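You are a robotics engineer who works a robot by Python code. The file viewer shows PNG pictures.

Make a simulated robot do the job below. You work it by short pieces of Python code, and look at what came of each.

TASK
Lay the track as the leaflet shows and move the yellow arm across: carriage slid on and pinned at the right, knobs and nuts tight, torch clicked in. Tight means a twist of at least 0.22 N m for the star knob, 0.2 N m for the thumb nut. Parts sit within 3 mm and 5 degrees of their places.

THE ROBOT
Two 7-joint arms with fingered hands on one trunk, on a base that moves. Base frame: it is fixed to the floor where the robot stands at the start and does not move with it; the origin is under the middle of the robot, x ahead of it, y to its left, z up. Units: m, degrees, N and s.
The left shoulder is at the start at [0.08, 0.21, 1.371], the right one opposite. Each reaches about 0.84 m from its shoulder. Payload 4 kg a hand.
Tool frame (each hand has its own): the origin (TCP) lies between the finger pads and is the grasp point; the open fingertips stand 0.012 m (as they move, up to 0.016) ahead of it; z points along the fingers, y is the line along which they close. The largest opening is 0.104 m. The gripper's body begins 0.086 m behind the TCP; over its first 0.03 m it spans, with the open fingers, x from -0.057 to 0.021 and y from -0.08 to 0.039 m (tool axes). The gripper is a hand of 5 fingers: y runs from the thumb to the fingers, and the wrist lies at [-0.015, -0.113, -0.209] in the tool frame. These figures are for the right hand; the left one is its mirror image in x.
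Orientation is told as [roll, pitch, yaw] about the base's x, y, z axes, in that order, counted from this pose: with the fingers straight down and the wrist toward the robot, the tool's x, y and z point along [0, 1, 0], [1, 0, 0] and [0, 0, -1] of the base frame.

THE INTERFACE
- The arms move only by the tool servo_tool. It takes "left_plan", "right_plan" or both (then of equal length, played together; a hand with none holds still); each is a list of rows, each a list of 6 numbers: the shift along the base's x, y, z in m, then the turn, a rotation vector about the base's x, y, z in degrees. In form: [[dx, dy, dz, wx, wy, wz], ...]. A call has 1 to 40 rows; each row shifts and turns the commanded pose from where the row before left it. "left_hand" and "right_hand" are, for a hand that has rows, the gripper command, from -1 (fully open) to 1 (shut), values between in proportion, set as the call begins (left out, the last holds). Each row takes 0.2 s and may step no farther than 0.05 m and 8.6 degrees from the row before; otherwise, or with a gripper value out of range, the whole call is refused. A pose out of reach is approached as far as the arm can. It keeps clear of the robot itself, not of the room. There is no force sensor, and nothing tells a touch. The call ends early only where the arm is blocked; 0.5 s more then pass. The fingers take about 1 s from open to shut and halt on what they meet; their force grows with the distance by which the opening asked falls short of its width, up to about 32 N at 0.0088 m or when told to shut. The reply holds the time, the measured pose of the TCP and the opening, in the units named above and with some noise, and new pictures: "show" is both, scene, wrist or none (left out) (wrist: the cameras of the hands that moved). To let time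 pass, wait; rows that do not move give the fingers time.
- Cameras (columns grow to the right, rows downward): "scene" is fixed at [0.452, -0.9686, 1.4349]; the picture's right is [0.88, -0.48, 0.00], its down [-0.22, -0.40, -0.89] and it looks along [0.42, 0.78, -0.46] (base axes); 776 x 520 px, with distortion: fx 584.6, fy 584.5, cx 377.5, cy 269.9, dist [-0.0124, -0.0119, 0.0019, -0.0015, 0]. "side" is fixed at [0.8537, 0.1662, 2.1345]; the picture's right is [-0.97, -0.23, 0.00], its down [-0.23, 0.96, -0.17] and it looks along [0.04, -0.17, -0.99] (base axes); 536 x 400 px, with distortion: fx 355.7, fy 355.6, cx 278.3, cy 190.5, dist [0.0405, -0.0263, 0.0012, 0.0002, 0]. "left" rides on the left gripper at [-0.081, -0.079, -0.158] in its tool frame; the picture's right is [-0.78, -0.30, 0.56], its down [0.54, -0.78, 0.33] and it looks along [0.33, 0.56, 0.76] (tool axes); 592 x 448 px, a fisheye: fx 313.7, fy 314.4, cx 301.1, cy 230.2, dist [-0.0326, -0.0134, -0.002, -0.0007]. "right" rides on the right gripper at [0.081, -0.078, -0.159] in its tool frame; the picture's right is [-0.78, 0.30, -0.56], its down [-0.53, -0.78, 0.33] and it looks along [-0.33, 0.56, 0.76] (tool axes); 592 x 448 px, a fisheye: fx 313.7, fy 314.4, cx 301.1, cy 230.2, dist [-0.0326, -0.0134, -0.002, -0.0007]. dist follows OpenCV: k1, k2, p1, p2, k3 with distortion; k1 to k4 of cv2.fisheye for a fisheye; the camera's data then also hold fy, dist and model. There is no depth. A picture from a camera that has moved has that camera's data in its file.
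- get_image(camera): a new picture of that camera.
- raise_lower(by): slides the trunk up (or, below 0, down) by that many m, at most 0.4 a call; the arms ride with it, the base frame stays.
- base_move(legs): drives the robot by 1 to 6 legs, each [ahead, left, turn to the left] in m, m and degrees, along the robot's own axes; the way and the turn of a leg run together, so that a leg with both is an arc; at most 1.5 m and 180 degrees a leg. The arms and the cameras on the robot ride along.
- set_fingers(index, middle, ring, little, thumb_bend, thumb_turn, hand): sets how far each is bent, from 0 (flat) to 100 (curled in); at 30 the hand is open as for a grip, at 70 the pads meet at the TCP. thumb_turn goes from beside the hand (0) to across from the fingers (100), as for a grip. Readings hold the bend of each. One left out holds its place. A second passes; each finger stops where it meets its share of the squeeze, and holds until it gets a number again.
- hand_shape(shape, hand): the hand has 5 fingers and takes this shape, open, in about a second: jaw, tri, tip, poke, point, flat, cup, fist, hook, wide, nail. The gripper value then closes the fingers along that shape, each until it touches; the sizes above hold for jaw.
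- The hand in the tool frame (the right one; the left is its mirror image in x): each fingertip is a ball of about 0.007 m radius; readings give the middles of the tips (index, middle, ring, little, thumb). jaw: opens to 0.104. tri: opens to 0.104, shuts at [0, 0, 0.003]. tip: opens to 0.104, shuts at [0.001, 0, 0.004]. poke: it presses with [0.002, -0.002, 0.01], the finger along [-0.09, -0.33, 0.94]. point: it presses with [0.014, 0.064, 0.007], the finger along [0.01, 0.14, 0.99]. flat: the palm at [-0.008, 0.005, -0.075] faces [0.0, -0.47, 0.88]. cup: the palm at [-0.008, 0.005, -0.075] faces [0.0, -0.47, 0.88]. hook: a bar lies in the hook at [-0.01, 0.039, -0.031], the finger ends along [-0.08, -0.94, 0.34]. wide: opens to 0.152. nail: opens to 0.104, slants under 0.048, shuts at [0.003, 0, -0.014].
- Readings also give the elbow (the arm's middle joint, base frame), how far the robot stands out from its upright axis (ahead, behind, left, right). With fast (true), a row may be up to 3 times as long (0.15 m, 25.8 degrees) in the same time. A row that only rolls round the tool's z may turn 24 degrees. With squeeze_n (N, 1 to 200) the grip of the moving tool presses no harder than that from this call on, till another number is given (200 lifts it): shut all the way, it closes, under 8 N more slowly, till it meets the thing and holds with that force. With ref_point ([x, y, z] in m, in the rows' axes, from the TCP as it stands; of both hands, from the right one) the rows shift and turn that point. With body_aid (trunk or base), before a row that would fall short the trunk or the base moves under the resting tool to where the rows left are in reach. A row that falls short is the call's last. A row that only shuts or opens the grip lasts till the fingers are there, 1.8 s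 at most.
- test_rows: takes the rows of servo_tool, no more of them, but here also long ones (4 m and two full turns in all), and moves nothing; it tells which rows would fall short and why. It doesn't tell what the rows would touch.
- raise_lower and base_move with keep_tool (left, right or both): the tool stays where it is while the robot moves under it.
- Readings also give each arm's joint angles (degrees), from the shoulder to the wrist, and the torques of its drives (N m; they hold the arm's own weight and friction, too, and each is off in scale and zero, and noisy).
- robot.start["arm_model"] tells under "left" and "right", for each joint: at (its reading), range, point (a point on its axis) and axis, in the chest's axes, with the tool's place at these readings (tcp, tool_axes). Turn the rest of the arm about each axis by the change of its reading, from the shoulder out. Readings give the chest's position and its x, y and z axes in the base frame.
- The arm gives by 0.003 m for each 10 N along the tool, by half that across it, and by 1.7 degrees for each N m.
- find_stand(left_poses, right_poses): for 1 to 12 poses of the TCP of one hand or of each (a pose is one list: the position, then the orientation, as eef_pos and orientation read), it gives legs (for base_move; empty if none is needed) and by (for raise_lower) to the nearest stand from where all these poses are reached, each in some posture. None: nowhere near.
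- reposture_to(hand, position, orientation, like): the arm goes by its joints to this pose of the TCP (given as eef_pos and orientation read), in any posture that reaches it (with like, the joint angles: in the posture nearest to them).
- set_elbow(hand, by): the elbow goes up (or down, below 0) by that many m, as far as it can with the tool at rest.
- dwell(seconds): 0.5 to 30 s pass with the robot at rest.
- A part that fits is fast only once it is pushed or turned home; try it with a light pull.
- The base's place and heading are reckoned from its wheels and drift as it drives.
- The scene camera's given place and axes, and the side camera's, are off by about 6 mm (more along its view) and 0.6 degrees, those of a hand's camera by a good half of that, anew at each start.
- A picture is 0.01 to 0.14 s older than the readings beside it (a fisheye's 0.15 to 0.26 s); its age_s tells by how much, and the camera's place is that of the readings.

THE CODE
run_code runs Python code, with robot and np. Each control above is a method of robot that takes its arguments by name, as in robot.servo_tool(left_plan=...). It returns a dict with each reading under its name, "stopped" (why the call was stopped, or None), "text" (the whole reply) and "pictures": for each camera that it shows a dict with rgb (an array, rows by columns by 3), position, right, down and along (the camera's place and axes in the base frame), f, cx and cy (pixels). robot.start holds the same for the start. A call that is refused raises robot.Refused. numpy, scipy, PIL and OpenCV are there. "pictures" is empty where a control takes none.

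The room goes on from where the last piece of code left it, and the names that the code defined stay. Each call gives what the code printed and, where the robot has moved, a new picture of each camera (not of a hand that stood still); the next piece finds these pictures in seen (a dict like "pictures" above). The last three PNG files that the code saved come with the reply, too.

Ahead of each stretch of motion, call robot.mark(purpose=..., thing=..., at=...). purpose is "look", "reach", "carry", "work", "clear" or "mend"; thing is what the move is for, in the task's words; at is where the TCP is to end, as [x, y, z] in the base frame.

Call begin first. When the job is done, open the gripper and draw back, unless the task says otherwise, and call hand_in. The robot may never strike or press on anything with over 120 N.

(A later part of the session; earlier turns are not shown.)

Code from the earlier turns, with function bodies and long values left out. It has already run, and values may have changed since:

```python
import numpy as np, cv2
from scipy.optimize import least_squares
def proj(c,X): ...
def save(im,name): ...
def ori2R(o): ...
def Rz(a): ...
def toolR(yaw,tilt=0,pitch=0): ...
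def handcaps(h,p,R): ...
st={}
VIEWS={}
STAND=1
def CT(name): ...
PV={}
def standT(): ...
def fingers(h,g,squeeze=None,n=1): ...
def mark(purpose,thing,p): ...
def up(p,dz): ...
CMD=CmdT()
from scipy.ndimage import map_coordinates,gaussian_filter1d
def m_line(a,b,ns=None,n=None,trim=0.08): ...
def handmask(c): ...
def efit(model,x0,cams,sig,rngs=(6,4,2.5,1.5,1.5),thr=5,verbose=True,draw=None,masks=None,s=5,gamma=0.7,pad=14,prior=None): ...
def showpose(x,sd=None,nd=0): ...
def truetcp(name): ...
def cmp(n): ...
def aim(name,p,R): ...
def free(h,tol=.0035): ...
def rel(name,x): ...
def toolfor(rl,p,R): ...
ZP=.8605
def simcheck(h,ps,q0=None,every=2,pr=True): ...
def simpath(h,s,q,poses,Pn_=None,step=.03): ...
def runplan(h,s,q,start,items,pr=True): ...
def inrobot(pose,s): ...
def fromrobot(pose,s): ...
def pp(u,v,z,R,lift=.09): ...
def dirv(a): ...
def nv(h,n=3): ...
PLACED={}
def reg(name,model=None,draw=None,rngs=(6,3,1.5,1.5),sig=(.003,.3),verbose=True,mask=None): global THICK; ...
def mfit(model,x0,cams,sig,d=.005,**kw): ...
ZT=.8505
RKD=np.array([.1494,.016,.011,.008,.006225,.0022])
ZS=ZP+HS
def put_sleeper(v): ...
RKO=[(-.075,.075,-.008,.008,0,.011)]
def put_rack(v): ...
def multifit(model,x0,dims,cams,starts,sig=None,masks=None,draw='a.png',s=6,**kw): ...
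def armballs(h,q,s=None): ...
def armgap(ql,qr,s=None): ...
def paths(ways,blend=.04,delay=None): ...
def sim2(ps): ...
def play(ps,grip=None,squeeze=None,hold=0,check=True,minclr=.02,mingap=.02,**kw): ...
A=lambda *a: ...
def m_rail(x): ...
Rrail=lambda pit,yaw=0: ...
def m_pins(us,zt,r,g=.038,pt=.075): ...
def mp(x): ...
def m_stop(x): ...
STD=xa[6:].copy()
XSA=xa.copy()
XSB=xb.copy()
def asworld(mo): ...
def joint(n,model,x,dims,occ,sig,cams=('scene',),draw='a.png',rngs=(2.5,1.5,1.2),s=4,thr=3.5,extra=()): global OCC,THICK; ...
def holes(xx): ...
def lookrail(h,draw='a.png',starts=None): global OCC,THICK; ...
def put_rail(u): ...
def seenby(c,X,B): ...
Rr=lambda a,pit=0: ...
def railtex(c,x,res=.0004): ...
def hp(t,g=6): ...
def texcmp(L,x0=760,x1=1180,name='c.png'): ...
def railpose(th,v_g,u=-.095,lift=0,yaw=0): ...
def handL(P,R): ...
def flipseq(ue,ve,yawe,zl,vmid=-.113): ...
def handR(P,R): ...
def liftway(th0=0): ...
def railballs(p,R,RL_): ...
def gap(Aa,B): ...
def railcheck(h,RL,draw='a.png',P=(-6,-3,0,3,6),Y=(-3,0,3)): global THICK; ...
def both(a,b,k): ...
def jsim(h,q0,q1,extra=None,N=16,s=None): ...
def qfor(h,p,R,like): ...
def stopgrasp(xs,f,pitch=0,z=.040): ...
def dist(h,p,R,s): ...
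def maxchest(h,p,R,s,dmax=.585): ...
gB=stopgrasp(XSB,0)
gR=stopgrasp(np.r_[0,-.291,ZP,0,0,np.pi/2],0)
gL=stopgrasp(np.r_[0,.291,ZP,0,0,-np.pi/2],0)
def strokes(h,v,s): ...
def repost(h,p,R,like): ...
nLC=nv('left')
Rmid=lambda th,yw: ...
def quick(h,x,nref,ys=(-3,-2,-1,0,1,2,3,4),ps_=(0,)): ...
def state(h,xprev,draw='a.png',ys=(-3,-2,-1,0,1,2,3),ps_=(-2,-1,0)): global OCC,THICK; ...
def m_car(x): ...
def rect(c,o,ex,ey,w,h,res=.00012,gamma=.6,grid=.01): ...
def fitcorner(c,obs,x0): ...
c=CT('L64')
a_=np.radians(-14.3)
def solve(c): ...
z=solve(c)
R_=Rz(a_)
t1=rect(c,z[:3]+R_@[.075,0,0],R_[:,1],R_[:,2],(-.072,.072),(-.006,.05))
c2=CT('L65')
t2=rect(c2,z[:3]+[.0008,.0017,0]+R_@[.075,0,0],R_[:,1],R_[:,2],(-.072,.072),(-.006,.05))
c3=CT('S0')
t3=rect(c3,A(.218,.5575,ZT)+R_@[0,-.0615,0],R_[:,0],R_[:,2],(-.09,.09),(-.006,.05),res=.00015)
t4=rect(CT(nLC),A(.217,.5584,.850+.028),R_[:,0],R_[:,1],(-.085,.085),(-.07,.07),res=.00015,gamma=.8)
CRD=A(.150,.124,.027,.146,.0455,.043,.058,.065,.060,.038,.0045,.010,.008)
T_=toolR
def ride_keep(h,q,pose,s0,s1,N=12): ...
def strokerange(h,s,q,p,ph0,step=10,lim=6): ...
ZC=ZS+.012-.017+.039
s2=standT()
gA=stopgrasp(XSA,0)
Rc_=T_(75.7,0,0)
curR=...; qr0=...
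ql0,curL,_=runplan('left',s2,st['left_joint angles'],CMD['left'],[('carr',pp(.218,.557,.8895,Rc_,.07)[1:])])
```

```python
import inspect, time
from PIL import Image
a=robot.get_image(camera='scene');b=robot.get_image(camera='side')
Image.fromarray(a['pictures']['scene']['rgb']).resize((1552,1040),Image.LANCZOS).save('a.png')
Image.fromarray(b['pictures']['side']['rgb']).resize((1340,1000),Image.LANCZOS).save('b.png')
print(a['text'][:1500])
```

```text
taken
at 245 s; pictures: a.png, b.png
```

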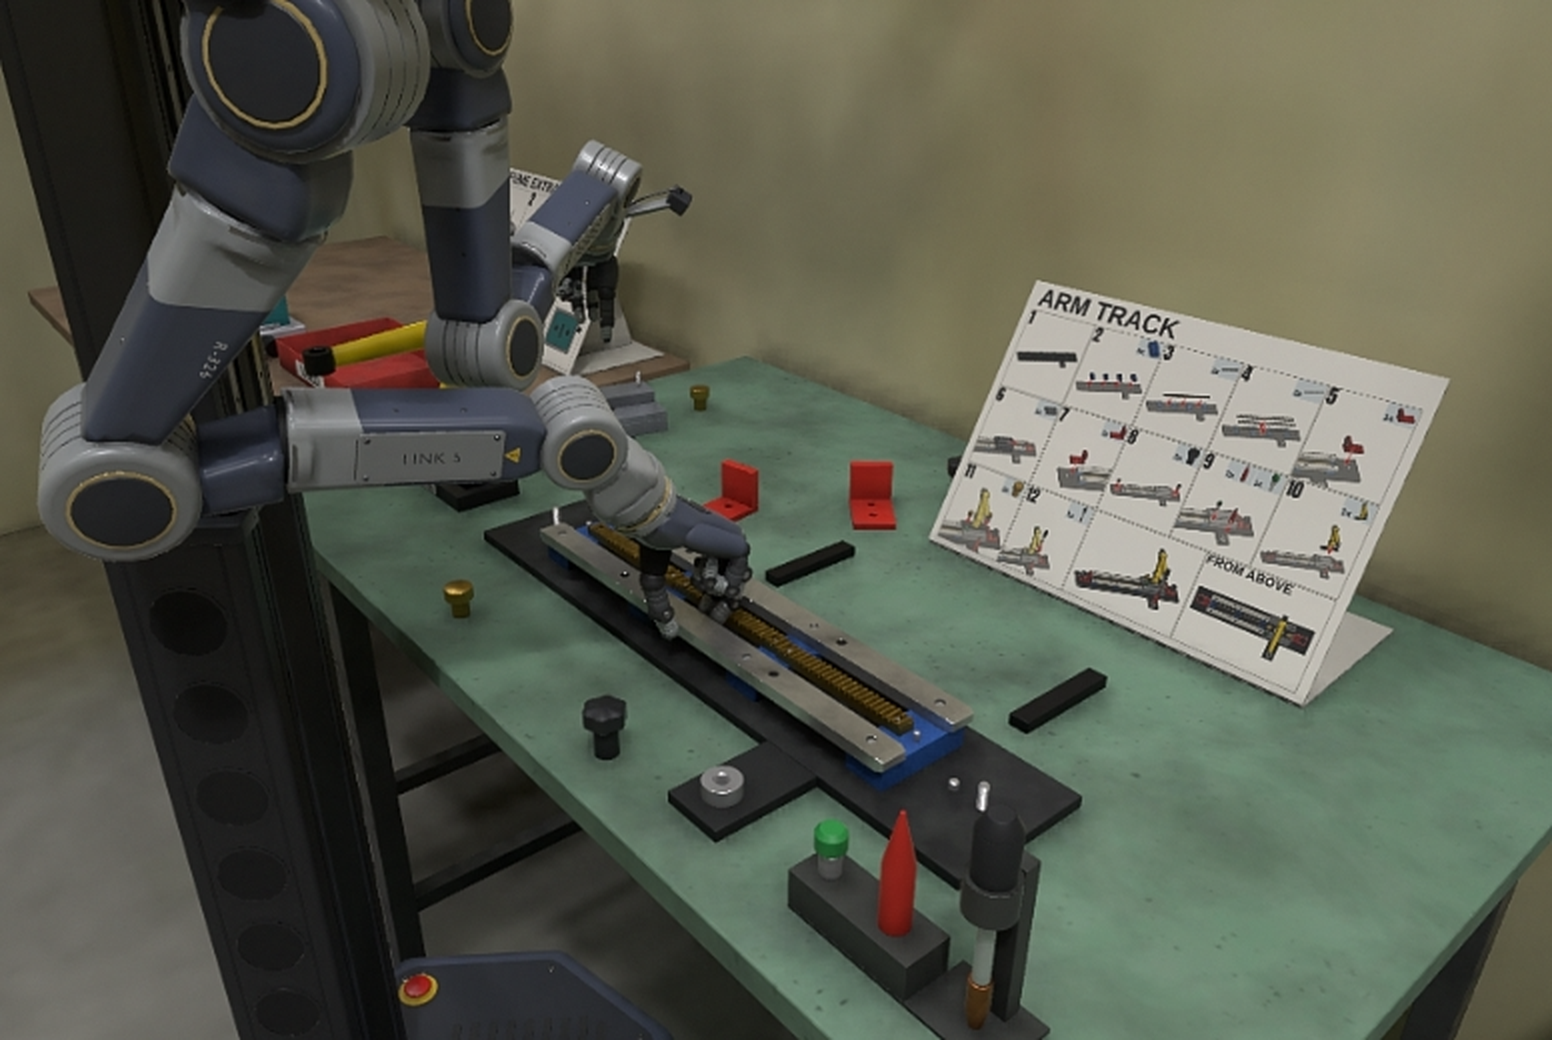

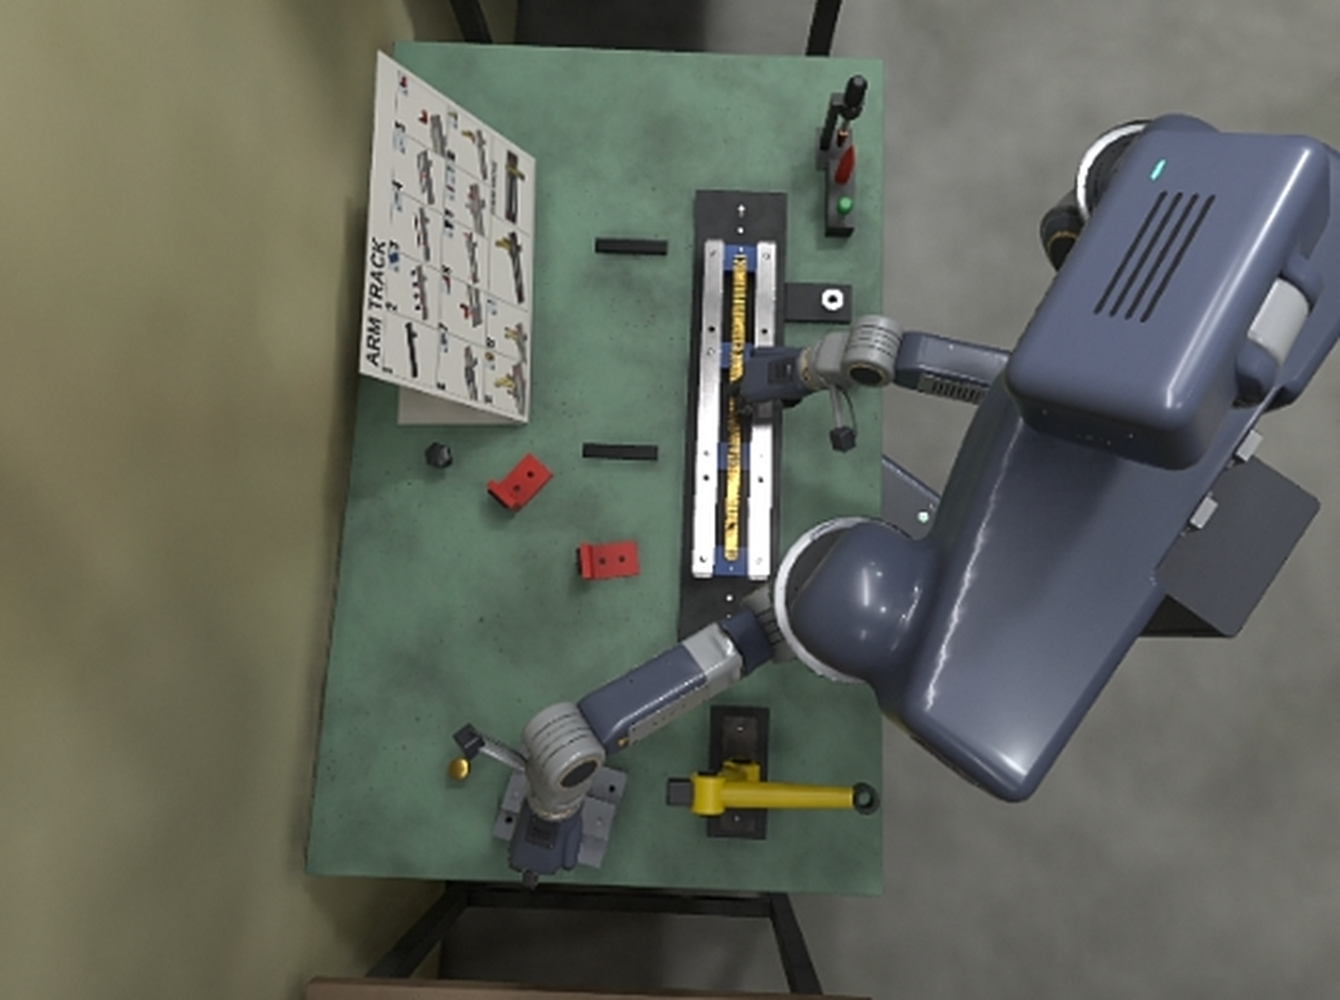

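```python
for h in('left','right'):
    R=ori2R(st[h+'_orientation']);print(h,((np.array(st[h+'_fingertips'])-st[h+'_eef_pos'])@R*1000).round(1).tolist(), st[h+'_fingertips'][0])
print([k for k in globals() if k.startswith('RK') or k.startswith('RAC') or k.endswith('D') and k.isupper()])
print(PLACED if len(str(PLACED))<1500 else [ (type(p),) for p in PLACED])
pR,RR=CMD['right'];pL,RL_=CMD['left']
g=stopgrasp(XSA,0,0,.043)
ps=paths({'right':[(up(pR,.07),RR,.15),(up(g[0],.075),g[1],.23),(g[0],g[1],.08)]})
sim2(ps)
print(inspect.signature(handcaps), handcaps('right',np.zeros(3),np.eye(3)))
```

```text
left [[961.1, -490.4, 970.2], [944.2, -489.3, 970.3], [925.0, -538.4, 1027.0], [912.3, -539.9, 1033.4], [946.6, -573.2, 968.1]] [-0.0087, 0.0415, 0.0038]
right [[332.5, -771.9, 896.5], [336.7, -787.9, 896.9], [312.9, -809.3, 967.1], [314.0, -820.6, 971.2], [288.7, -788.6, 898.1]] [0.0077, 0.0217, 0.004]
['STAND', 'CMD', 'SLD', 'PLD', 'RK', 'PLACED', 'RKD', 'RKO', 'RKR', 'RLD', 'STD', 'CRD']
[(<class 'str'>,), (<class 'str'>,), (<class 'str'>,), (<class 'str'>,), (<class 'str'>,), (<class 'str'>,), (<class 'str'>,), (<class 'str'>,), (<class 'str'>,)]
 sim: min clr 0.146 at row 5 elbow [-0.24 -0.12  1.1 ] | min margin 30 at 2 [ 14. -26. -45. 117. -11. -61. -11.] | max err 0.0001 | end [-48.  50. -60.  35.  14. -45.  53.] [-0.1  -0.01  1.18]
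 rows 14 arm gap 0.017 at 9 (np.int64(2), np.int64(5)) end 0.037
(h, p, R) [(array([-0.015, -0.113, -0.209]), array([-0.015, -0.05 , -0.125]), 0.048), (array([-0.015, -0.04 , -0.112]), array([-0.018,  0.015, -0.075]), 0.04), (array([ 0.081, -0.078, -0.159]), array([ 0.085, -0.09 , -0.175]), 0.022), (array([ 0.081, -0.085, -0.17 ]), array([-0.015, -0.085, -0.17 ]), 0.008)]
at 245 s; pictures: none, as the robot has not moved
```

```python
print(st['left_fingertips'],st['right_fingertips'],RKD,RKO,PLACED.keys() if hasattr(PLACED,'keys') else '')
g=stopgrasp(XSA,0,0,.043)
hov=(g[0]+[0,0,.032],g[1])
ps=paths({'right':[(up(pR,.055),RR,.15),(g[0]+[-.02,-.06,.055],g[1],.23),(hov[0],hov[1],.12)]})
sim2(ps)
print(np.round([p for p,R in ps['right']],3))
print(armballs('left',st['left_joint angles'])[[8,15,16,23]].round(3))
```

```text
[[-0.0087, 0.0415, 0.0038], [0.0082, 0.0414, 0.0037], [0.0241, -0.0069, -0.0547], [0.0367, -0.009, -0.0611], [0.0, -0.0421, 0.003]] [[0.0077, 0.0217, 0.004], [-0.0088, 0.0229, 0.0037], [-0.0256, -0.0044, -0.0665], [-0.0369, -0.0054, -0.0706], [-0.0008, -0.0244, 0.0025]] [0.1494 0.016  0.011  0.008  0.0062 0.0022] [(-0.075, 0.075, -0.008, 0.008, 0, 0.011)] dict_keys(['sl0.225', 'sl-0.225', 'sl-0.075', 'sl0.075', 'rk-0.15', 'rk0', 'rk0.15', 'rail0.038', 'rail-0.038'])
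 sim: min clr 0.147 at row 5 elbow [-0.24 -0.12  1.11] | min margin 32 at 1 [ 12. -30. -37. 115.  -6. -55. -17.] | max err 0.0001 | end [-45.  50. -60.  43.  14. -51.  52.] [-0.1  -0.02  1.18]
 rows 12 arm gap 0.023 at 11 (np.int64(2), np.int64(5)) end 0.023
[[-0.041  0.001  0.901]
 [-0.041  0.001  0.915]
 [-0.04   0.002  0.942]
 [-0.013  0.023  0.955]
 [ 0.021  0.049  0.954]
 [ 0.055  0.076  0.953]
 [ 0.09   0.102  0.952]
 [ 0.124  0.129  0.951]
 [ 0.158  0.155  0.949]
 [ 0.182  0.182  0.944]
 [ 0.192  0.205  0.937]
 [ 0.199  0.224  0.929]
 [ 0.202  0.234  0.926]]
[[-0.082  0.298  1.384  0.058]
 [-0.068  0.303  1.084  0.058]
 [-0.068  0.303  1.084  0.05 ]
 [ 0.171  0.446  1.196  0.05 ]]
at 245 s; pictures: none, as the robot has not moved
```

```python
mark('reach','right end stop',g[0])
play(ps,hold=2)
nA=nv('right');OCC=[];reg(nA,rngs=(8,5,3,1.5,1.5))
THICK=.007
xA=mfit(m_stop,np.r_[XSA[:6],STD],[CT(nA)],[.004,.004,0,0,0,.06]+[0]*8,d=.002,draw='a.png',s=6,masks=[handmask(CT(nA))])[0];showpose(xA[:6],np.zeros(6));THICK=.022
```

```text
sim: min clr 0.147 at row 5 elbow [-0.24 -0.12  1.11] | min margin 32 at 1 [ 12. -30. -37. 115.  -6. -55. -17.] | max err 0.0001 | end [-45.  50. -60.  43.  14. -51.  52.] [-0.1  -0.02  1.18]
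 rows 12 arm gap 0.023 at 11 (np.int64(2), np.int64(5)) end 0.023
right t 248.0 p [200.9 234.6 923.9] err mm [-1.   0.7 -1.6] deg [ 0.    0.   -0.01] w 0.0333 elbow [-0.1  -0.02  1.18] q [-45.4, 49.2, -59.1, 43.5, 12.5, -51.5, 52.1] cz 1.3852
n 50 of 51 mad 0.15 inl 0.94
R106 [200.  234.6 924.2] cmd [ 1.9 -0.7  1.3] [0.09 0.03 0.14] cam [ 0.7  0.4 -0.1] [ 0.03 -0.01  0.11] read [ 0.9  0.  -0.3] [0.09 0.03 0.13]
n 124 of 136 mad 0.31 inl 0.85
pos [167.03 228.75 850.5 ] rpy [0.   0.   8.36] dims [] sd [0. 0. 0.] [0. 0. 0.]
at 248 s; pictures: scene, right, side, a.png
```

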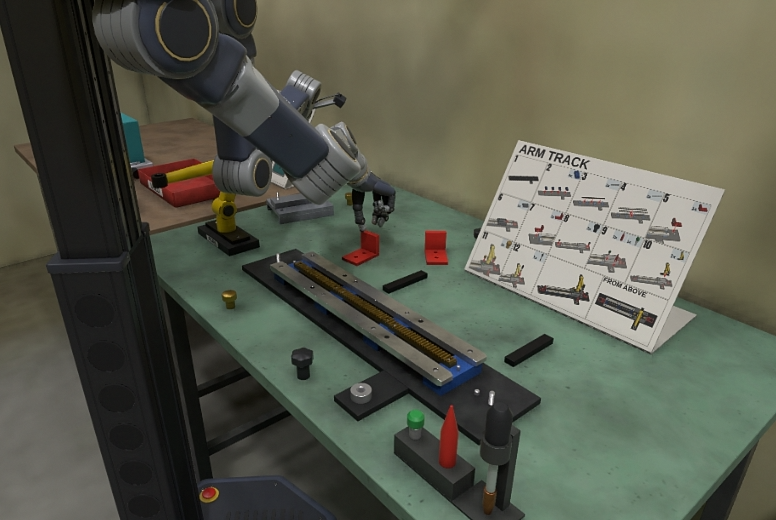

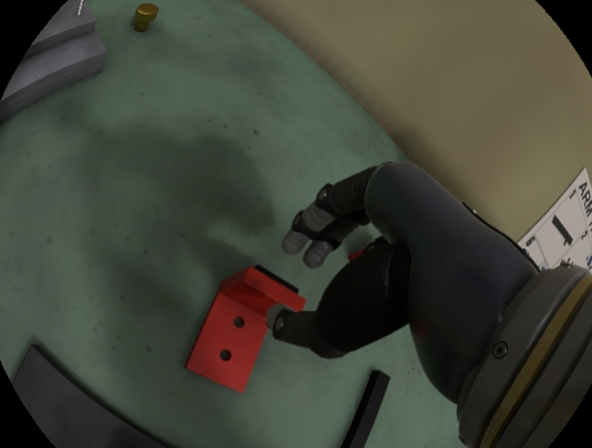

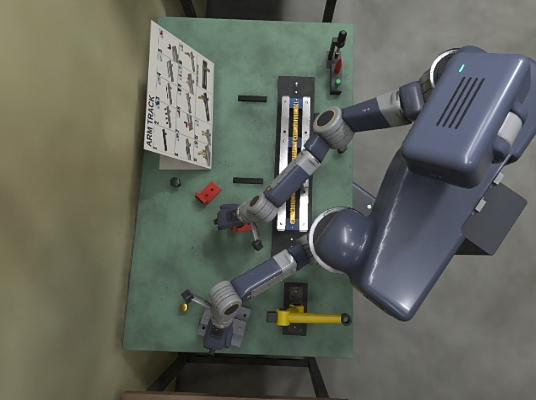

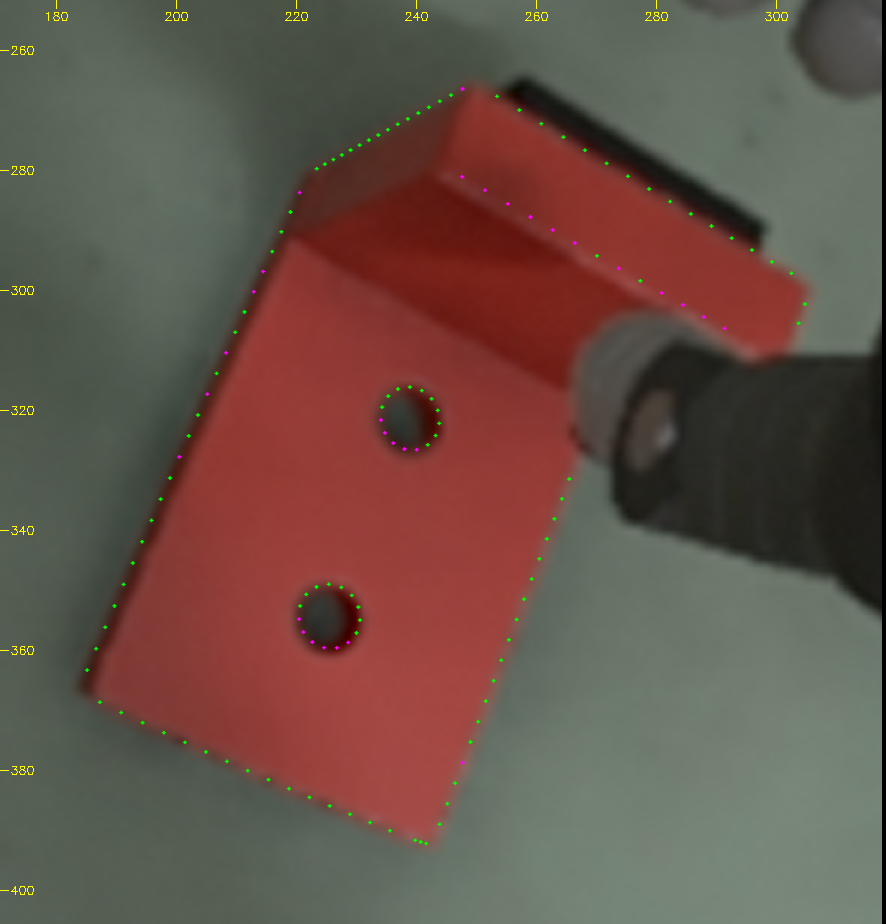

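```python
res=[]
for k,v in VIEWS.items():
    try: c=CT(k)
    except Exception as e: continue
    for nm,xs in(('A',xA),('B',XSB)):
        d=dirv(np.degrees(xs[5]));X=xs[:3]+d*.0387+[0,0,.035];r=c['position']-X;dist=np.linalg.norm(r)
        if r@d/dist>.05 and (-r)@c['along']/dist>.5:
            uv=proj(c,X[None])[0]
            if 10<uv[0]<c['rgb'].shape[1]-10 and 10<uv[1]<c['rgb'].shape[0]-10: res.append((round(r@d/dist/dist,2),k,nm,round(dist,2),uv.round()))
res.sort(key=lambda r:-r[0]);print(res[:12])
ims=[]
for _,k,nm,_,_ in res[:6]:
    xs=xA if nm=='A' else XSB;d=dirv(np.degrees(xs[5]));e=np.cross([0,0,1],d)
    ims.append(rect(CT(k),xs[:3]+d*.0387,e,np.array([0,0,1.]),(-.04,.04),(-.005,.065),res=.0002))
if ims: Image.fromarray(np.vstack([np.hstack(ims[:3]),np.hstack((ims[3:]+ims)[:3])]) if len(ims)>=3 else np.hstack(ims)).save('a.png')
```

```text
[(np.float64(3.85), 'L19', 'B', np.float64(0.19), array([328.,  60.])), (np.float64(2.96), 'L18', 'B', np.float64(0.22), array([375.,  87.])), (np.float64(0.87), 'L5', 'B', np.float64(0.26), array([259.,  99.])), (np.float64(0.7), 'L4', 'B', np.float64(0.29), array([301., 121.]))]
at 248 s; pictures: a.png
```

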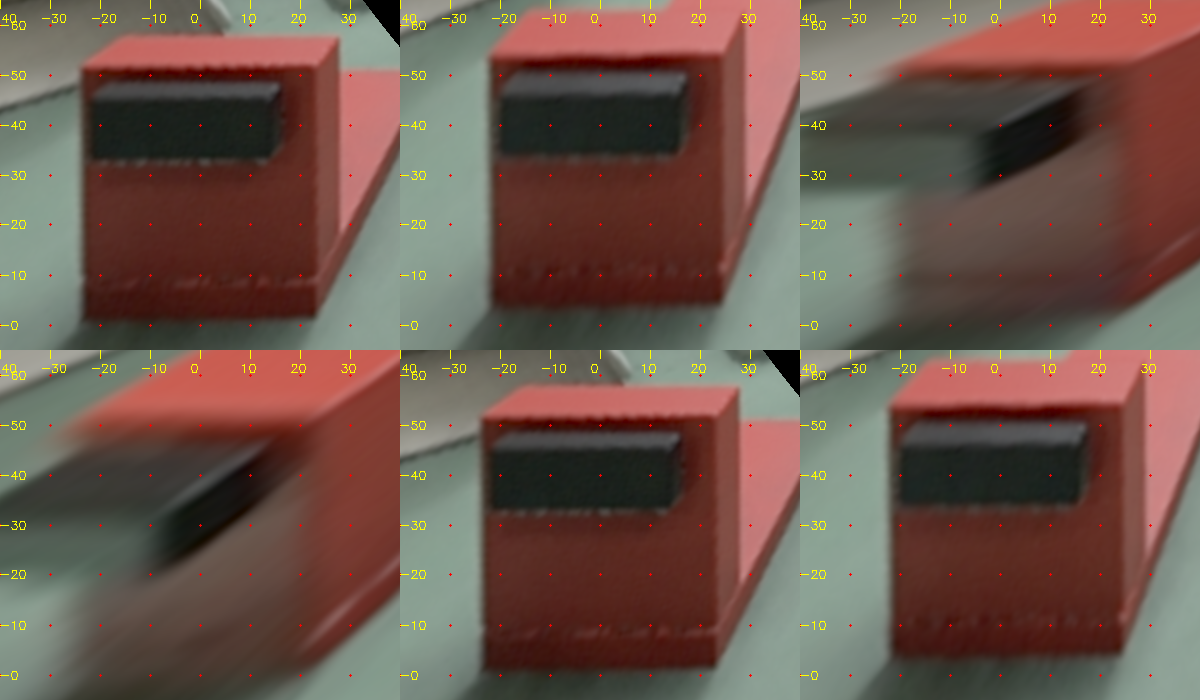

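```python
def m_stop2(x):
    p,R,E,B=m_stop(x[:14]);bw,z0,z1,pr=x[14:18];xb=x[7];ex,ey,ez=np.eye(3);xo=xb+pr
    E=E+[m_line([xo,-bw/2,z1],[xo,bw/2,z1],[ez,ex]),m_line([xo,-bw/2,z0],[xo,bw/2,z0],[-ez,ex]),m_line([xb+.0002,-bw/2,z1],[xb+.0002,bw/2,z1],[ex])]
    for s in(-1,1): E+=[m_line([xo,s*bw/2,z0],[xo,s*bw/2,z1],[ex,s*ey],trim=.2),m_line([xb,s*bw/2,z1],[xo,s*bw/2,z1],[ez,s*ey],trim=.3)]
    return p,R,E,B+[(xb,xo,-bw/2,bw/2,z0,z1)]
THICK=.005
xb_=np.r_[XSB[:6],STD,.035,.035,.0475,.005]
xb_,sd=efit(m_stop2,xb_,[CT('L19')],[.003,.003,0,0,0,.03]+[0]*8+[.003,.003,.003,.003],rngs=(4,3,2,1.5),draw='a.png',s=10,thr=3);print((xb_*1000).round(1),(sd*1000).round(2))
xa_,sd=efit(m_stop2,np.r_[xA[:6],STD,xb_[14:]],[CT(nA)],[.003,.003,0,0,0,.03]+[.002]*8+[.003,.001,.0005,.003],rngs=(3,2,1.5),draw='b.png',s=6,thr=3,masks=[handmask(CT(nA))]);print((xa_*1000).round(1),(sd*1000).round(2))
THICK=.022
```

```text
n 144 of 154 mad 0.17 inl 0.84
[303.1 118.1 850.5   0.    0.  879.5 -36.2  38.7  47.3   6.9  10.2  50.8   4.1  28.   36.4  35.9  47.9   4.9] [0.1  0.14 0.   0.   0.   3.32 0.   0.   0.   0.   0.   0.   0.   0.   0.78 0.26 0.15 0.28]
n 145 of 146 mad 0.07 inl 0.98
[166.5 228.8 850.5   0.    0.  146.5 -35.7  38.5  47.7   7.4  10.2  52.3   4.4  28.1  35.1  35.9  48.    6.1] [0.21 0.18 0.   0.   0.   3.   0.22 0.31 0.37 0.74 2.   0.6  0.08 0.25 0.46 1.   0.43 0.32]
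at 248 s; pictures: a.png, b.png
```

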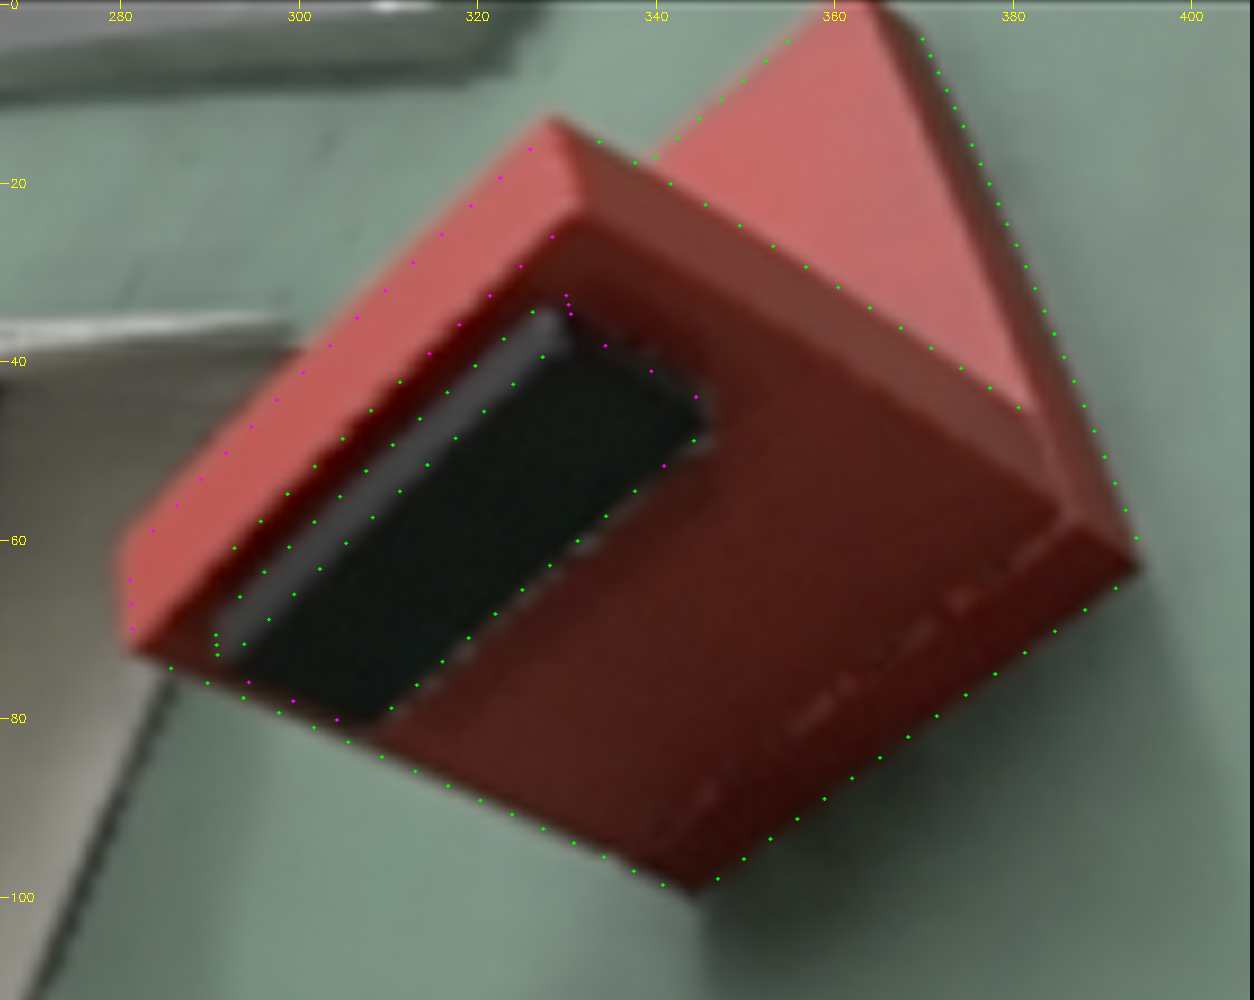

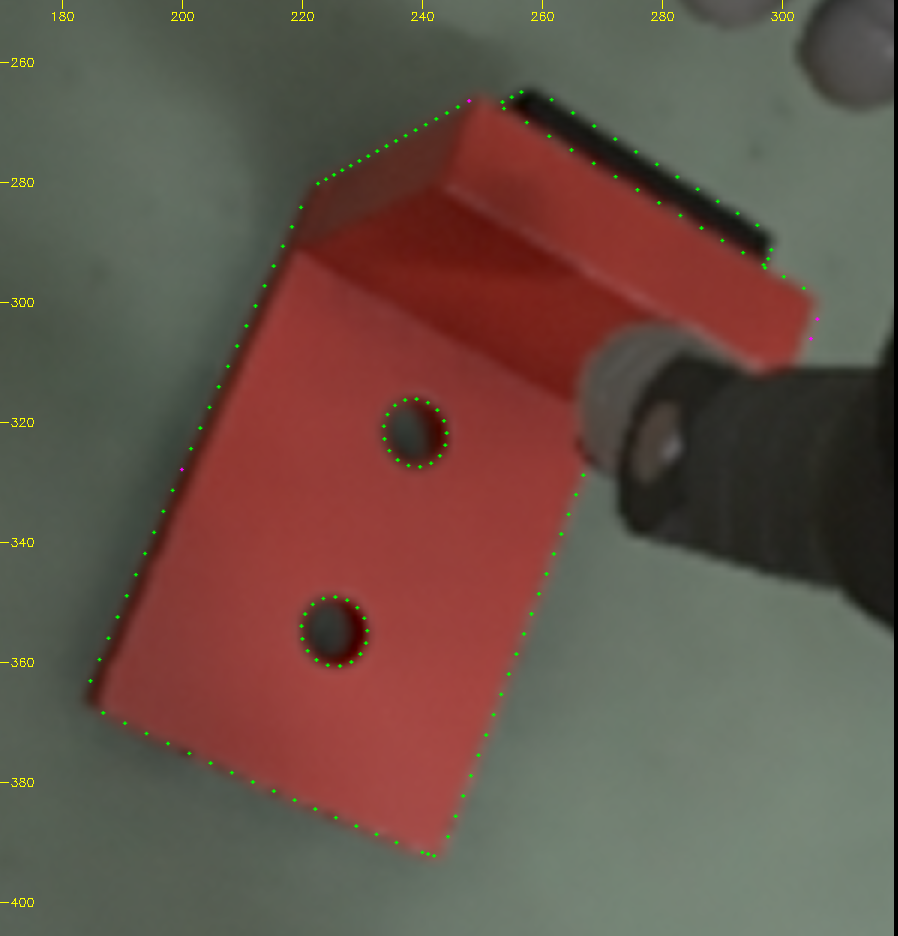

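```python
STD2=np.array([-.0358,.0384,.0478,.0076,.010,.0521,.0044,.028,.0357,.036,.048,.0056]);UPX=.0361
xA=np.r_[xa_[:6],STD2]
g=stopgrasp(xA,-2.5,0,.0455);c=aim(nA,*g);print(c[0],g[0])
mark('reach','right end stop',c[0])
play(paths({'right':[(c[0],c[1],.08)]}),hold=1)
if free('right'):
    LG0=dict(st)
    fingers('right',1,20,1);print(st['right_opening'] if 'right_opening' in st else [k for k in st],st['right_fingertips'])
    n=nv('right');OCC=[];reg(n,rngs=(5,3,1.5,1.5));THICK=.006
    x,sd=efit(m_stop2,xA,[CT(n)],[.003]*3+[.04]*3+[0]*12,rngs=(5,3,2,1.5),draw='a.png',s=6,thr=3,masks=[handmask(CT(n))]);showpose(x[:6],sd);THICK=.022
    rlA=rel(n,x);print(rlA[0]*1000)
```

```text
[0.2041 0.2334 0.8973] [0.2022 0.2341 0.896 ]
 sim: min clr 0.163 at row 2 elbow [-0.1  -0.01  1.18] | min margin 33 at 2 [-49.  50. -59.  35.  12. -47.  56.] | max err 0.0 | end [-49.  50. -59.  35.  12. -47.  56.] [-0.1  -0.01  1.18]
 rows 3 arm gap 0.027 at 0 (np.int64(2), np.int64(5)) end 0.038
right t 249.0 p [204.  234.4 895.8] err mm [-0.2  1.  -1.5] deg [-0.02  0.19  0.2 ] w 0.0333 elbow [-0.1  -0.01  1.18] q [-48.5, 49.8, -60.6, 36.0, 12.6, -47.0, 56.4] cz 1.3835
right t 251.3 p [203.8 234.6 896.1] err mm [-0.3  1.2 -1.2] deg [-0.02  0.19  0.2 ] w 0.0132 elbow [-0.1  -0.01  1.18] q [-48.5, 49.7, -60.6, 36.2, 12.5, -47.0, 56.5] cz 1.3834
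[66.0, 66.0, 100.0, 100.0, 64.0, 100.0] [[0.0076, 0.0118, 0.004], [-0.0086, 0.0128, 0.0025], [-0.0249, -0.0048, -0.064], [-0.0354, -0.0071, -0.0689], [-0.0003, -0.0148, 0.0018]]
['stopped', 't', 'left_eef_pos', 'left_orientation', 'left_width', 'left_shape', 'left_bend', 'left_fingertips', 'left_joint angles', 'left_joint torques', 'left_elbow', 'right_eef_pos', 'right_orientation', 'right_width', 'right_shape', 'right_bend', 'right_fingertips', 'right_joint angles', 'right_joint torques', 'right_elbow', 'trunk travel left (down, up)', 'robot x, y, heading', 'stands out', 'chest position', 'chest axes', 'arm_model', "left joints allow a turn about the tool's z of", "right joints allow a turn about the tool's z of"] [[0.0076, 0.0118, 0.004], [-0.0086, 0.0128, 0.0025], [-0.0249, -0.0048, -0.064], [-0.0354, -0.0071, -0.0689], [-0.0003, -0.0148, 0.0018]]
n 37 of 37 mad 0.08 inl 1.0
R107 [202.8 233.3 896.1] cmd [1.3 0.1 1.2] [ 0.09 -0.1  -0.17] cam [-0.5  0.8  0.2] [0.04 0.02 0.08] read [1.  1.3 0. ] [0.07 0.08 0.03]
n 127 of 133 mad 0.11 inl 0.95
pos [167.66 228.61 850.65] rpy [-1.1  -1.55  7.84] dims [] sd [0.11 0.13 0.34] [0.29 0.27 0.18]
[ -0.8626 -35.3541  45.477 ]
at 251 s; pictures: scene, right, side, a.png
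```

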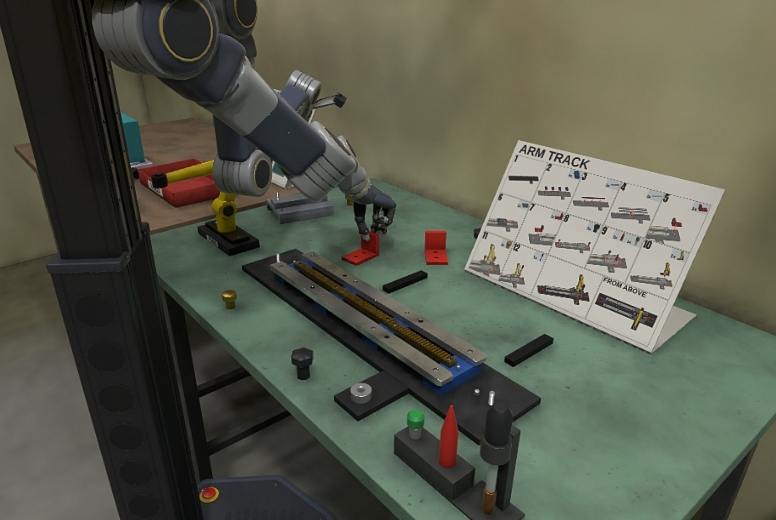

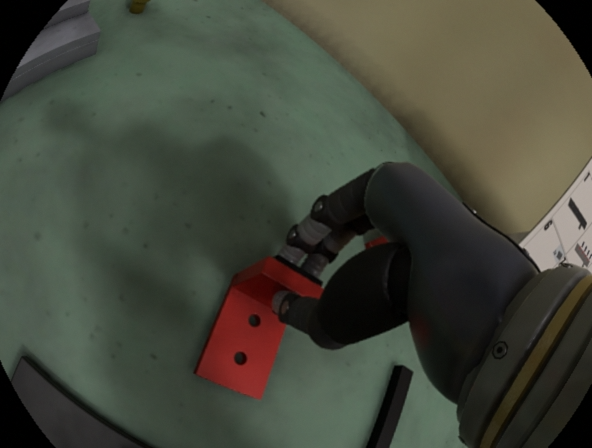

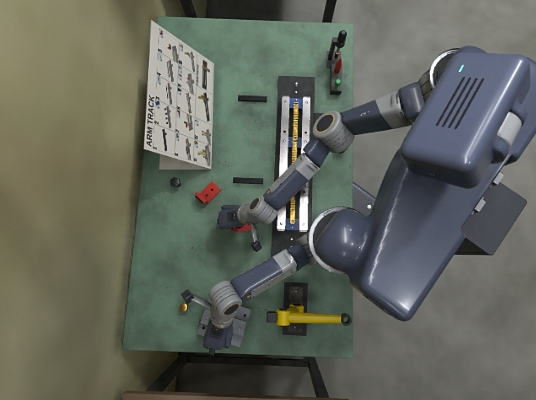

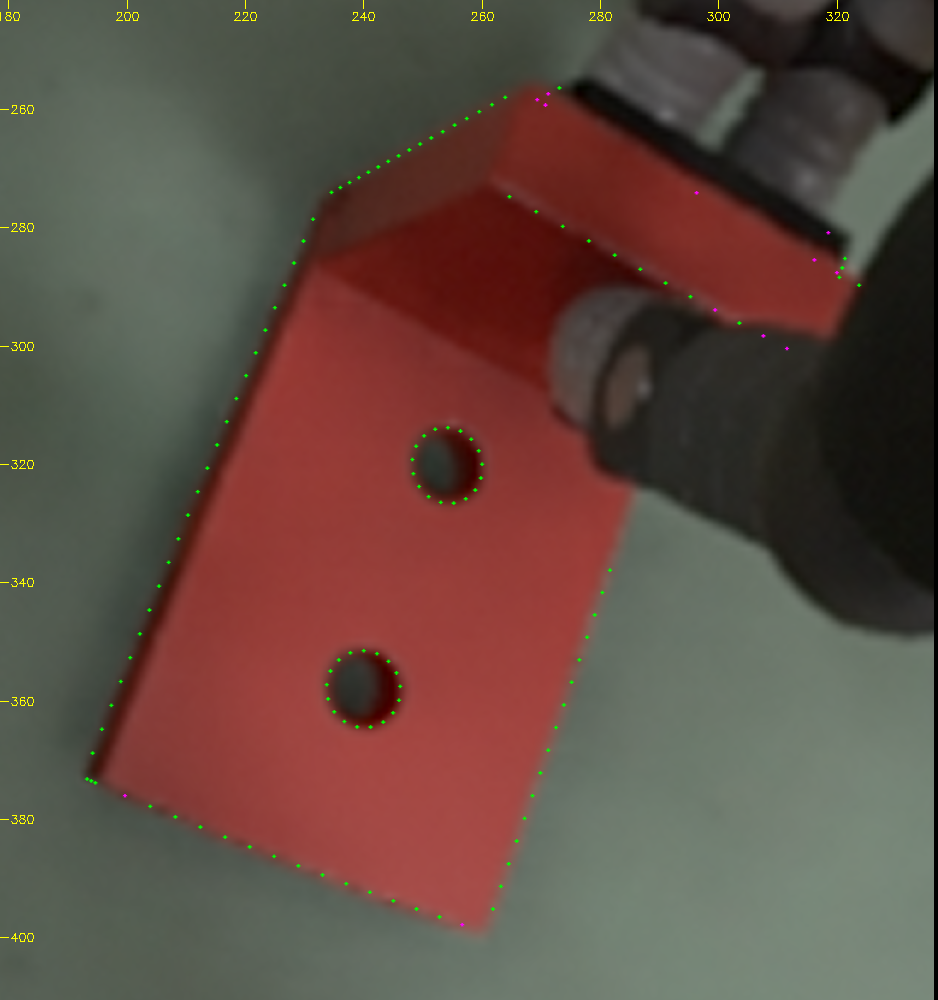

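```python
F=(-.48,0.,0.,1.384);S2=tuple(standT());print(S2)
s2=(S2[0],S2[1],S2[2],1.384)
pR,RR=CMD['right'];pL,RL_=CMD['left']
for tgt in [((0.0,-.257,.965),87.5),((0.02,-.22,.97),75),((.05,-.15,.98),55)]:
    rp=fromrobot(inrobot((np.array(tgt[0]),T_(tgt[1])),F),s2);print(rp[0].round(3))
    ps=paths({'right':[(up(pR,.07),RR,.12),(rp[0],rp[1],.23)]})
    rows=simcheck('right',ps['right']);q=rows[-1][4]
    q2,r=simpath('right',F,q,[(np.array(tgt[0]),T_(tgt[1])),(up(gR[0],.05),T_(87.5)),(gR[0],T_(87.5))]);print('   at F',q2.round(),r)
    print('   ride',[fromrobot(inrobot(rp,s2),np.array(s2)*(1-t)+np.array(F)*t)[0][:2].round(3).tolist() for t in(.25,.5,.75)])
```

```text
(np.float64(-0.2660230787487626), np.float64(0.1709677572371938), np.float64(-35.06460961288549), np.float64(1.3834))
[-0.021 -0.315  0.965]
 sim: min clr 0.085 at row 16 elbow [-0.34 -0.27  1.19] | min margin 33 at 16 [ 56.  50. -74.  64.  85. -82. -88.] | max err 0.0001 | end [ 56.  50. -74.  64.  85. -82. -88.] [-0.34 -0.27  1.19]
   at F [ 52.  47. -74.  53.  85. -76. -97.] {'clr': 75, 'col': 341, 'mg': 34, 'j': 6, 'q4': 52, 'err': np.float64(0.0)}
   ride [[-0.003, -0.315], [0.007, -0.304], [0.009, -0.284]]
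[ 0.017 -0.296  0.97 ]
 sim: min clr 0.117 at row 16 elbow [-0.34 -0.26  1.17] | min margin 37 at 0 [-47.  50. -60.  39.  13. -50.  56.] | max err 0.0001 | end [ 54.  46. -72.  69.  78. -75. -72.] [-0.34 -0.26  1.17]
   at F [ 51.  46. -72.  53.  83. -77. -97.] {'clr': 74, 'col': 337, 'mg': 33, 'j': 6, 'q4': 52, 'err': np.float64(0.0)}
   ride [[0.031, -0.291], [0.037, -0.275], [0.034, -0.251]]
[ 0.082 -0.256  0.98 ]
 sim: min clr 0.152 at row 5 elbow [-0.17 -0.14  1.14] | min margin 37 at 0 [-47.  50. -60.  39.  13. -50.  56.] | max err 0.0001 | end [ 46.  41. -68.  77.  61. -64. -41.] [-0.31 -0.24  1.15]
   at F [ 51.  45. -69.  53.  80. -78. -97.] {'clr': 72, 'col': 322, 'mg': 31, 'j': 6, 'q4': 52, 'err': np.float64(0.0)}
   ride [[0.089, -0.241], [0.087, -0.217], [0.074, -0.186]]
at 251 s; pictures: none, as the robot has not moved
```

```python
gR=stopgrasp(np.r_[0,-.291,ZP,0,0,np.pi/2],-2,0,.0455)
ps=paths({'right':[(up(pR,.07),RR,.12),(up(gR[0],.05),gR[1],.23),(gR[0],gR[1],.1)]})
rows=simcheck('right',ps['right'])
for r in rows[::2]: print(r[4].round(),r[3].round(2),round(r[0],3),round(r[2],4))
gB=stopgrasp(np.r_[xb_[:6]],-2.5,0,.0455);gL=stopgrasp(np.r_[0,.291,ZP,0,0,-np.pi/2],-2.5,0,.0455)
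q=rows[-1][4]
q2,r=simpath('right',s2,q,[gR,(up(gR[0],.07),gR[1]),(up(gB[0],.06),gB[1]),gB]);print('pick B right',q2.round(),r)
for s in [F,(-.48,.1,0,1.384),(-.45,.15,-20,1.384),(-.45,.25,-30,1.384),(-.40,.3,-45,1.384),(-.45,.3,0,1.384),(-.45,.45,0,1.384),(-.40,.45,-30,1.384)]:
    q3,r=simpath('right',s,st['right_joint angles'],[fromrobot(inrobot(CMD['right'],s2),s),(up(gL[0],.07),T_(-30)),(up(gL[0],.05),gL[1]),gL]);print(s,q3.round(),r)
```

```text
sim: min clr 0.089 at row 16 elbow [-0.26 -0.27  1.19] | min margin 24 at 14 [  38.   53.  -77.   53.   88.  -91. -112.] | max err 0.0001 | end [  36.   52.  -77.   47.   88.  -88. -117.] [-0.26 -0.27  1.19]
[-47.  50. -60.  39.  13. -50.  56.] [-0.1  -0.02  1.18] 0.166 0.0
[-40.  50. -61.  53.  15. -58.  50.] [-0.1  -0.05  1.18] 0.191 0.0001
[-16.  41. -67.  73.  22. -57.  26.] [-0.15 -0.13  1.15] 0.168 0.0
[  8.  37. -75.  82.  40. -56.  -6.] [-0.21 -0.18  1.14] 0.173 0.0
[ 26.  38. -79.  84.  60. -61. -39.] [-0.25 -0.22  1.15] 0.186 0.0
[ 36.  43. -79.  78.  76. -72. -67.] [-0.28 -0.24  1.16] 0.175 0.0
[ 40.  49. -77.  67.  85. -84. -92.] [-0.28 -0.27  1.18] 0.152 0.0
[  38.   53.  -77.   53.   88.  -91. -112.] [-0.27 -0.28  1.2 ] 0.108 0.0001
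[  36.   52.  -77.   47.   88.  -88. -117.] [-0.26 -0.27  1.19] 0.089 0.0
pick B right [-44.  63. -58.   2.  94. -33. -61.] {'clr': 48, 'col': 273, 'mg': 20, 'j': 6, 'q4': 2, 'err': np.float64(24.5)}
(-0.48, 0.0, 0.0, 1.384) [-55.  68. -41.   2.  22. -85. 151.] {'clr': 87, 'col': 220, 'mg': 21, 'j': 7, 'q4': 2, 'err': np.float64(62.3)}
(-0.48, 0.1, 0, 1.384) [-50.  65. -34.   2.  13. -89. 147.] {'clr': 57, 'col': 239, 'mg': 19, 'j': 6, 'q4': 2, 'err': np.float64(30.1)}
(-0.45, 0.15, -20, 1.384) [-65.  65. -39.   2.  14. -87. 142.] {'clr': 84, 'col': 193, 'mg': 22, 'j': 6, 'q4': 2, 'err': np.float64(35.3)}
(-0.45, 0.25, -30, 1.384) [-65.  64. -39.   2.  10. -86. 135.] {'clr': 56, 'col': 197, 'mg': 21, 'j': 6, 'q4': 2, 'err': np.float64(19.9)}
(-0.4, 0.3, -45, 1.384) [-74.  63. -39.   2.   8. -85. 130.] {'clr': 87, 'col': 159, 'mg': 17, 'j': 6, 'q4': 2, 'err': np.float64(7.8)}
(-0.45, 0.3, 0, 1.384) [ -40.   35.    6.   49.  -33. -107.  126.] {'clr': -62, 'col': 193, 'mg': 0, 'j': 6, 'q4': 44, 'err': np.float64(0.0)}
(-0.45, 0.45, 0, 1.384) [   2.   22.  -32.   70.  -22. -107.  115.] {'clr': -51, 'col': 125, 'mg': 0, 'j': 6, 'q4': 45, 'err': np.float64(0.0)}
(-0.4, 0.45, -30, 1.384) [ -28.   38.  -42.   52.   -7. -102.  122.] {'clr': -65, 'col': 234, 'mg': 4, 'j': 6, 'q4': 44, 'err': np.float64(0.0)}
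at 251 s; pictures: none, as the robot has not moved
```

```python
nC=nv('left');PV[nC]=PV.get(nLC,np.zeros(6)).copy();cmp(nC);print(PV[nC])
THICK=.012
xC,sd=efit(m_car,np.r_[.217,.5582,ZT,0,0,np.radians(-14.1),CRD],[CT(nC)],[.003,.003,.002,0,0,.03]+[0]*13,rngs=(4,3,2,1.5),draw='a.png',s=4,thr=3,masks=[handmask(CT(nC))]);showpose(xC[:6],sd)
x2,sd=efit(m_car,xC,[CT(nC)],[.003,.003,0,0,0,.03]+[.002]*13,rngs=(3,2,1.5),draw='b.png',s=4,thr=3,masks=[handmask(CT(nC))]);print((x2*1000).round(1),(sd*1000).round(2));THICK=.022
```

```text
L108 [219.4 557.7 990. ] cmd [-1.4 -0.7 -0. ] [ 0.03 -0.14 -0.01] cam [-0. -0. -0.] [-0.  0. -0.] read [-1.6 -0.5  0.5] [ 0.03 -0.14  0.03]
[0. 0. 0. 0. 0. 0.]
n 235 of 240 mad 0.4 inl 0.57
pos [215.14 560.61 850.  ] rpy [  0.     0.   -14.05] dims [] sd [0.12 0.19 0.33] [0.   0.   0.08]
n 231 of 245 mad 0.1 inl 0.9
[ 215.1  561.5  850.     0.     0.  -244.   150.2  122.6   26.8  146.4   43.3   41.6   58.3   65.    60.5   37.1    4.5   10.     8. ] [0.34 0.46 0.   0.   0.   1.3  0.79 0.73 1.31 1.55 1.1  1.3  0.38 2.   0.35 0.32 0.14 2.   2.  ]
at 251 s; pictures: a.png, b.png
```

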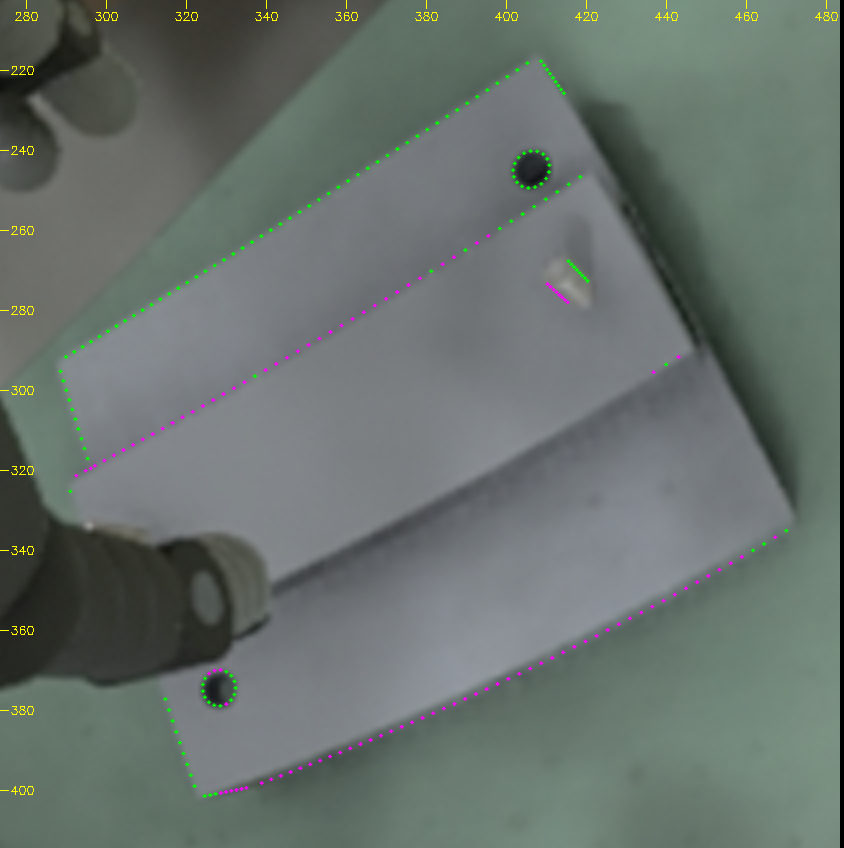

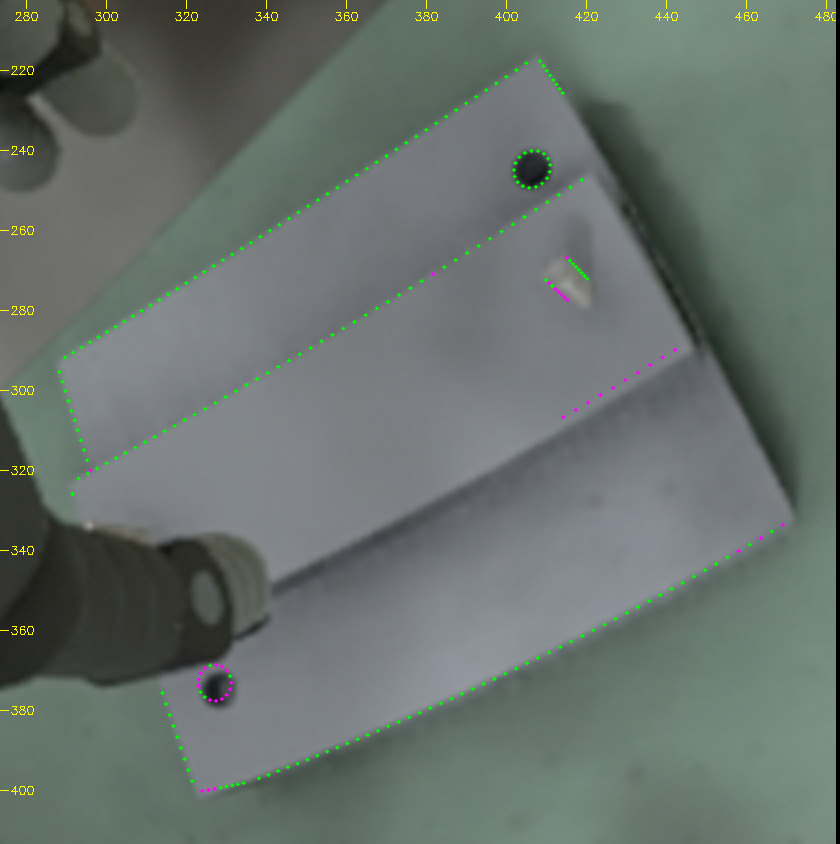

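```python
cmp(nLC);print(VIEWS[nLC]['stand'],STAND, np.abs(np.asarray(VIEWS[nLC]['rgb'],float)-np.asarray(VIEWS[nC]['rgb'],float)).mean())
gC=(np.r_[xC[:2],ZT+.0405],T_(np.degrees(xC[5])+90+1.5));cC=aim(nC,*gC);print(cC[0])
XR=np.r_[0,-.291,ZP,0,0,np.pi/2]
rlA0=(np.array([-.00086,-.0356,.0455]),T_(np.degrees(xA[5])-2.3).T@Rz(xA[5]))
hv=toolfor(rlA,np.array([0,-.291,.8935]),Rz(np.pi/2))
ps=paths({'right':[(up(pR,.075),RR,.12),(up(hv[0],.03),hv[1],.23),(hv[0],hv[1],.08)],'left':[(cC[0],cC[1],.10)]},delay={'left':6})
sim2(ps)
```

```text
L92 [220.2 555.6 990.2] cmd [-2.2  1.4 -0.2] [-0.01 -0.17  0.08] cam [ 0.  0. -0.] [-0. -0. -0.] read [-2.1  1.  -0.1] [-0.01 -0.17  0.12]
2 2 2.474727094221601
[0.2138 0.5599 0.891 ]
 sim: min clr 0.116 at row 16 elbow [-0.27 -0.28  1.2 ] | min margin 22 at 14 [  39.   54.  -75.   59.   86.  -93. -106.] | max err 0.0001 | end [  37.   53.  -76.   53.   86.  -91. -111.] [-0.27 -0.28  1.2 ]
 sim: min clr 0.049 at row 11 elbow [-0.08  0.29  1.08] | min margin 35 at 0 [ 62.   6.   3. 102. -27. -80.  43.] | max err 0.0 | end [ 63.   3.   4.  86. -29. -65.  52.] [-0.08  0.29  1.08]
 rows 17 arm gap 0.018 at 2 (np.int64(2), np.int64(5)) end 0.27
at 251 s; pictures: none, as the robot has not moved
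```

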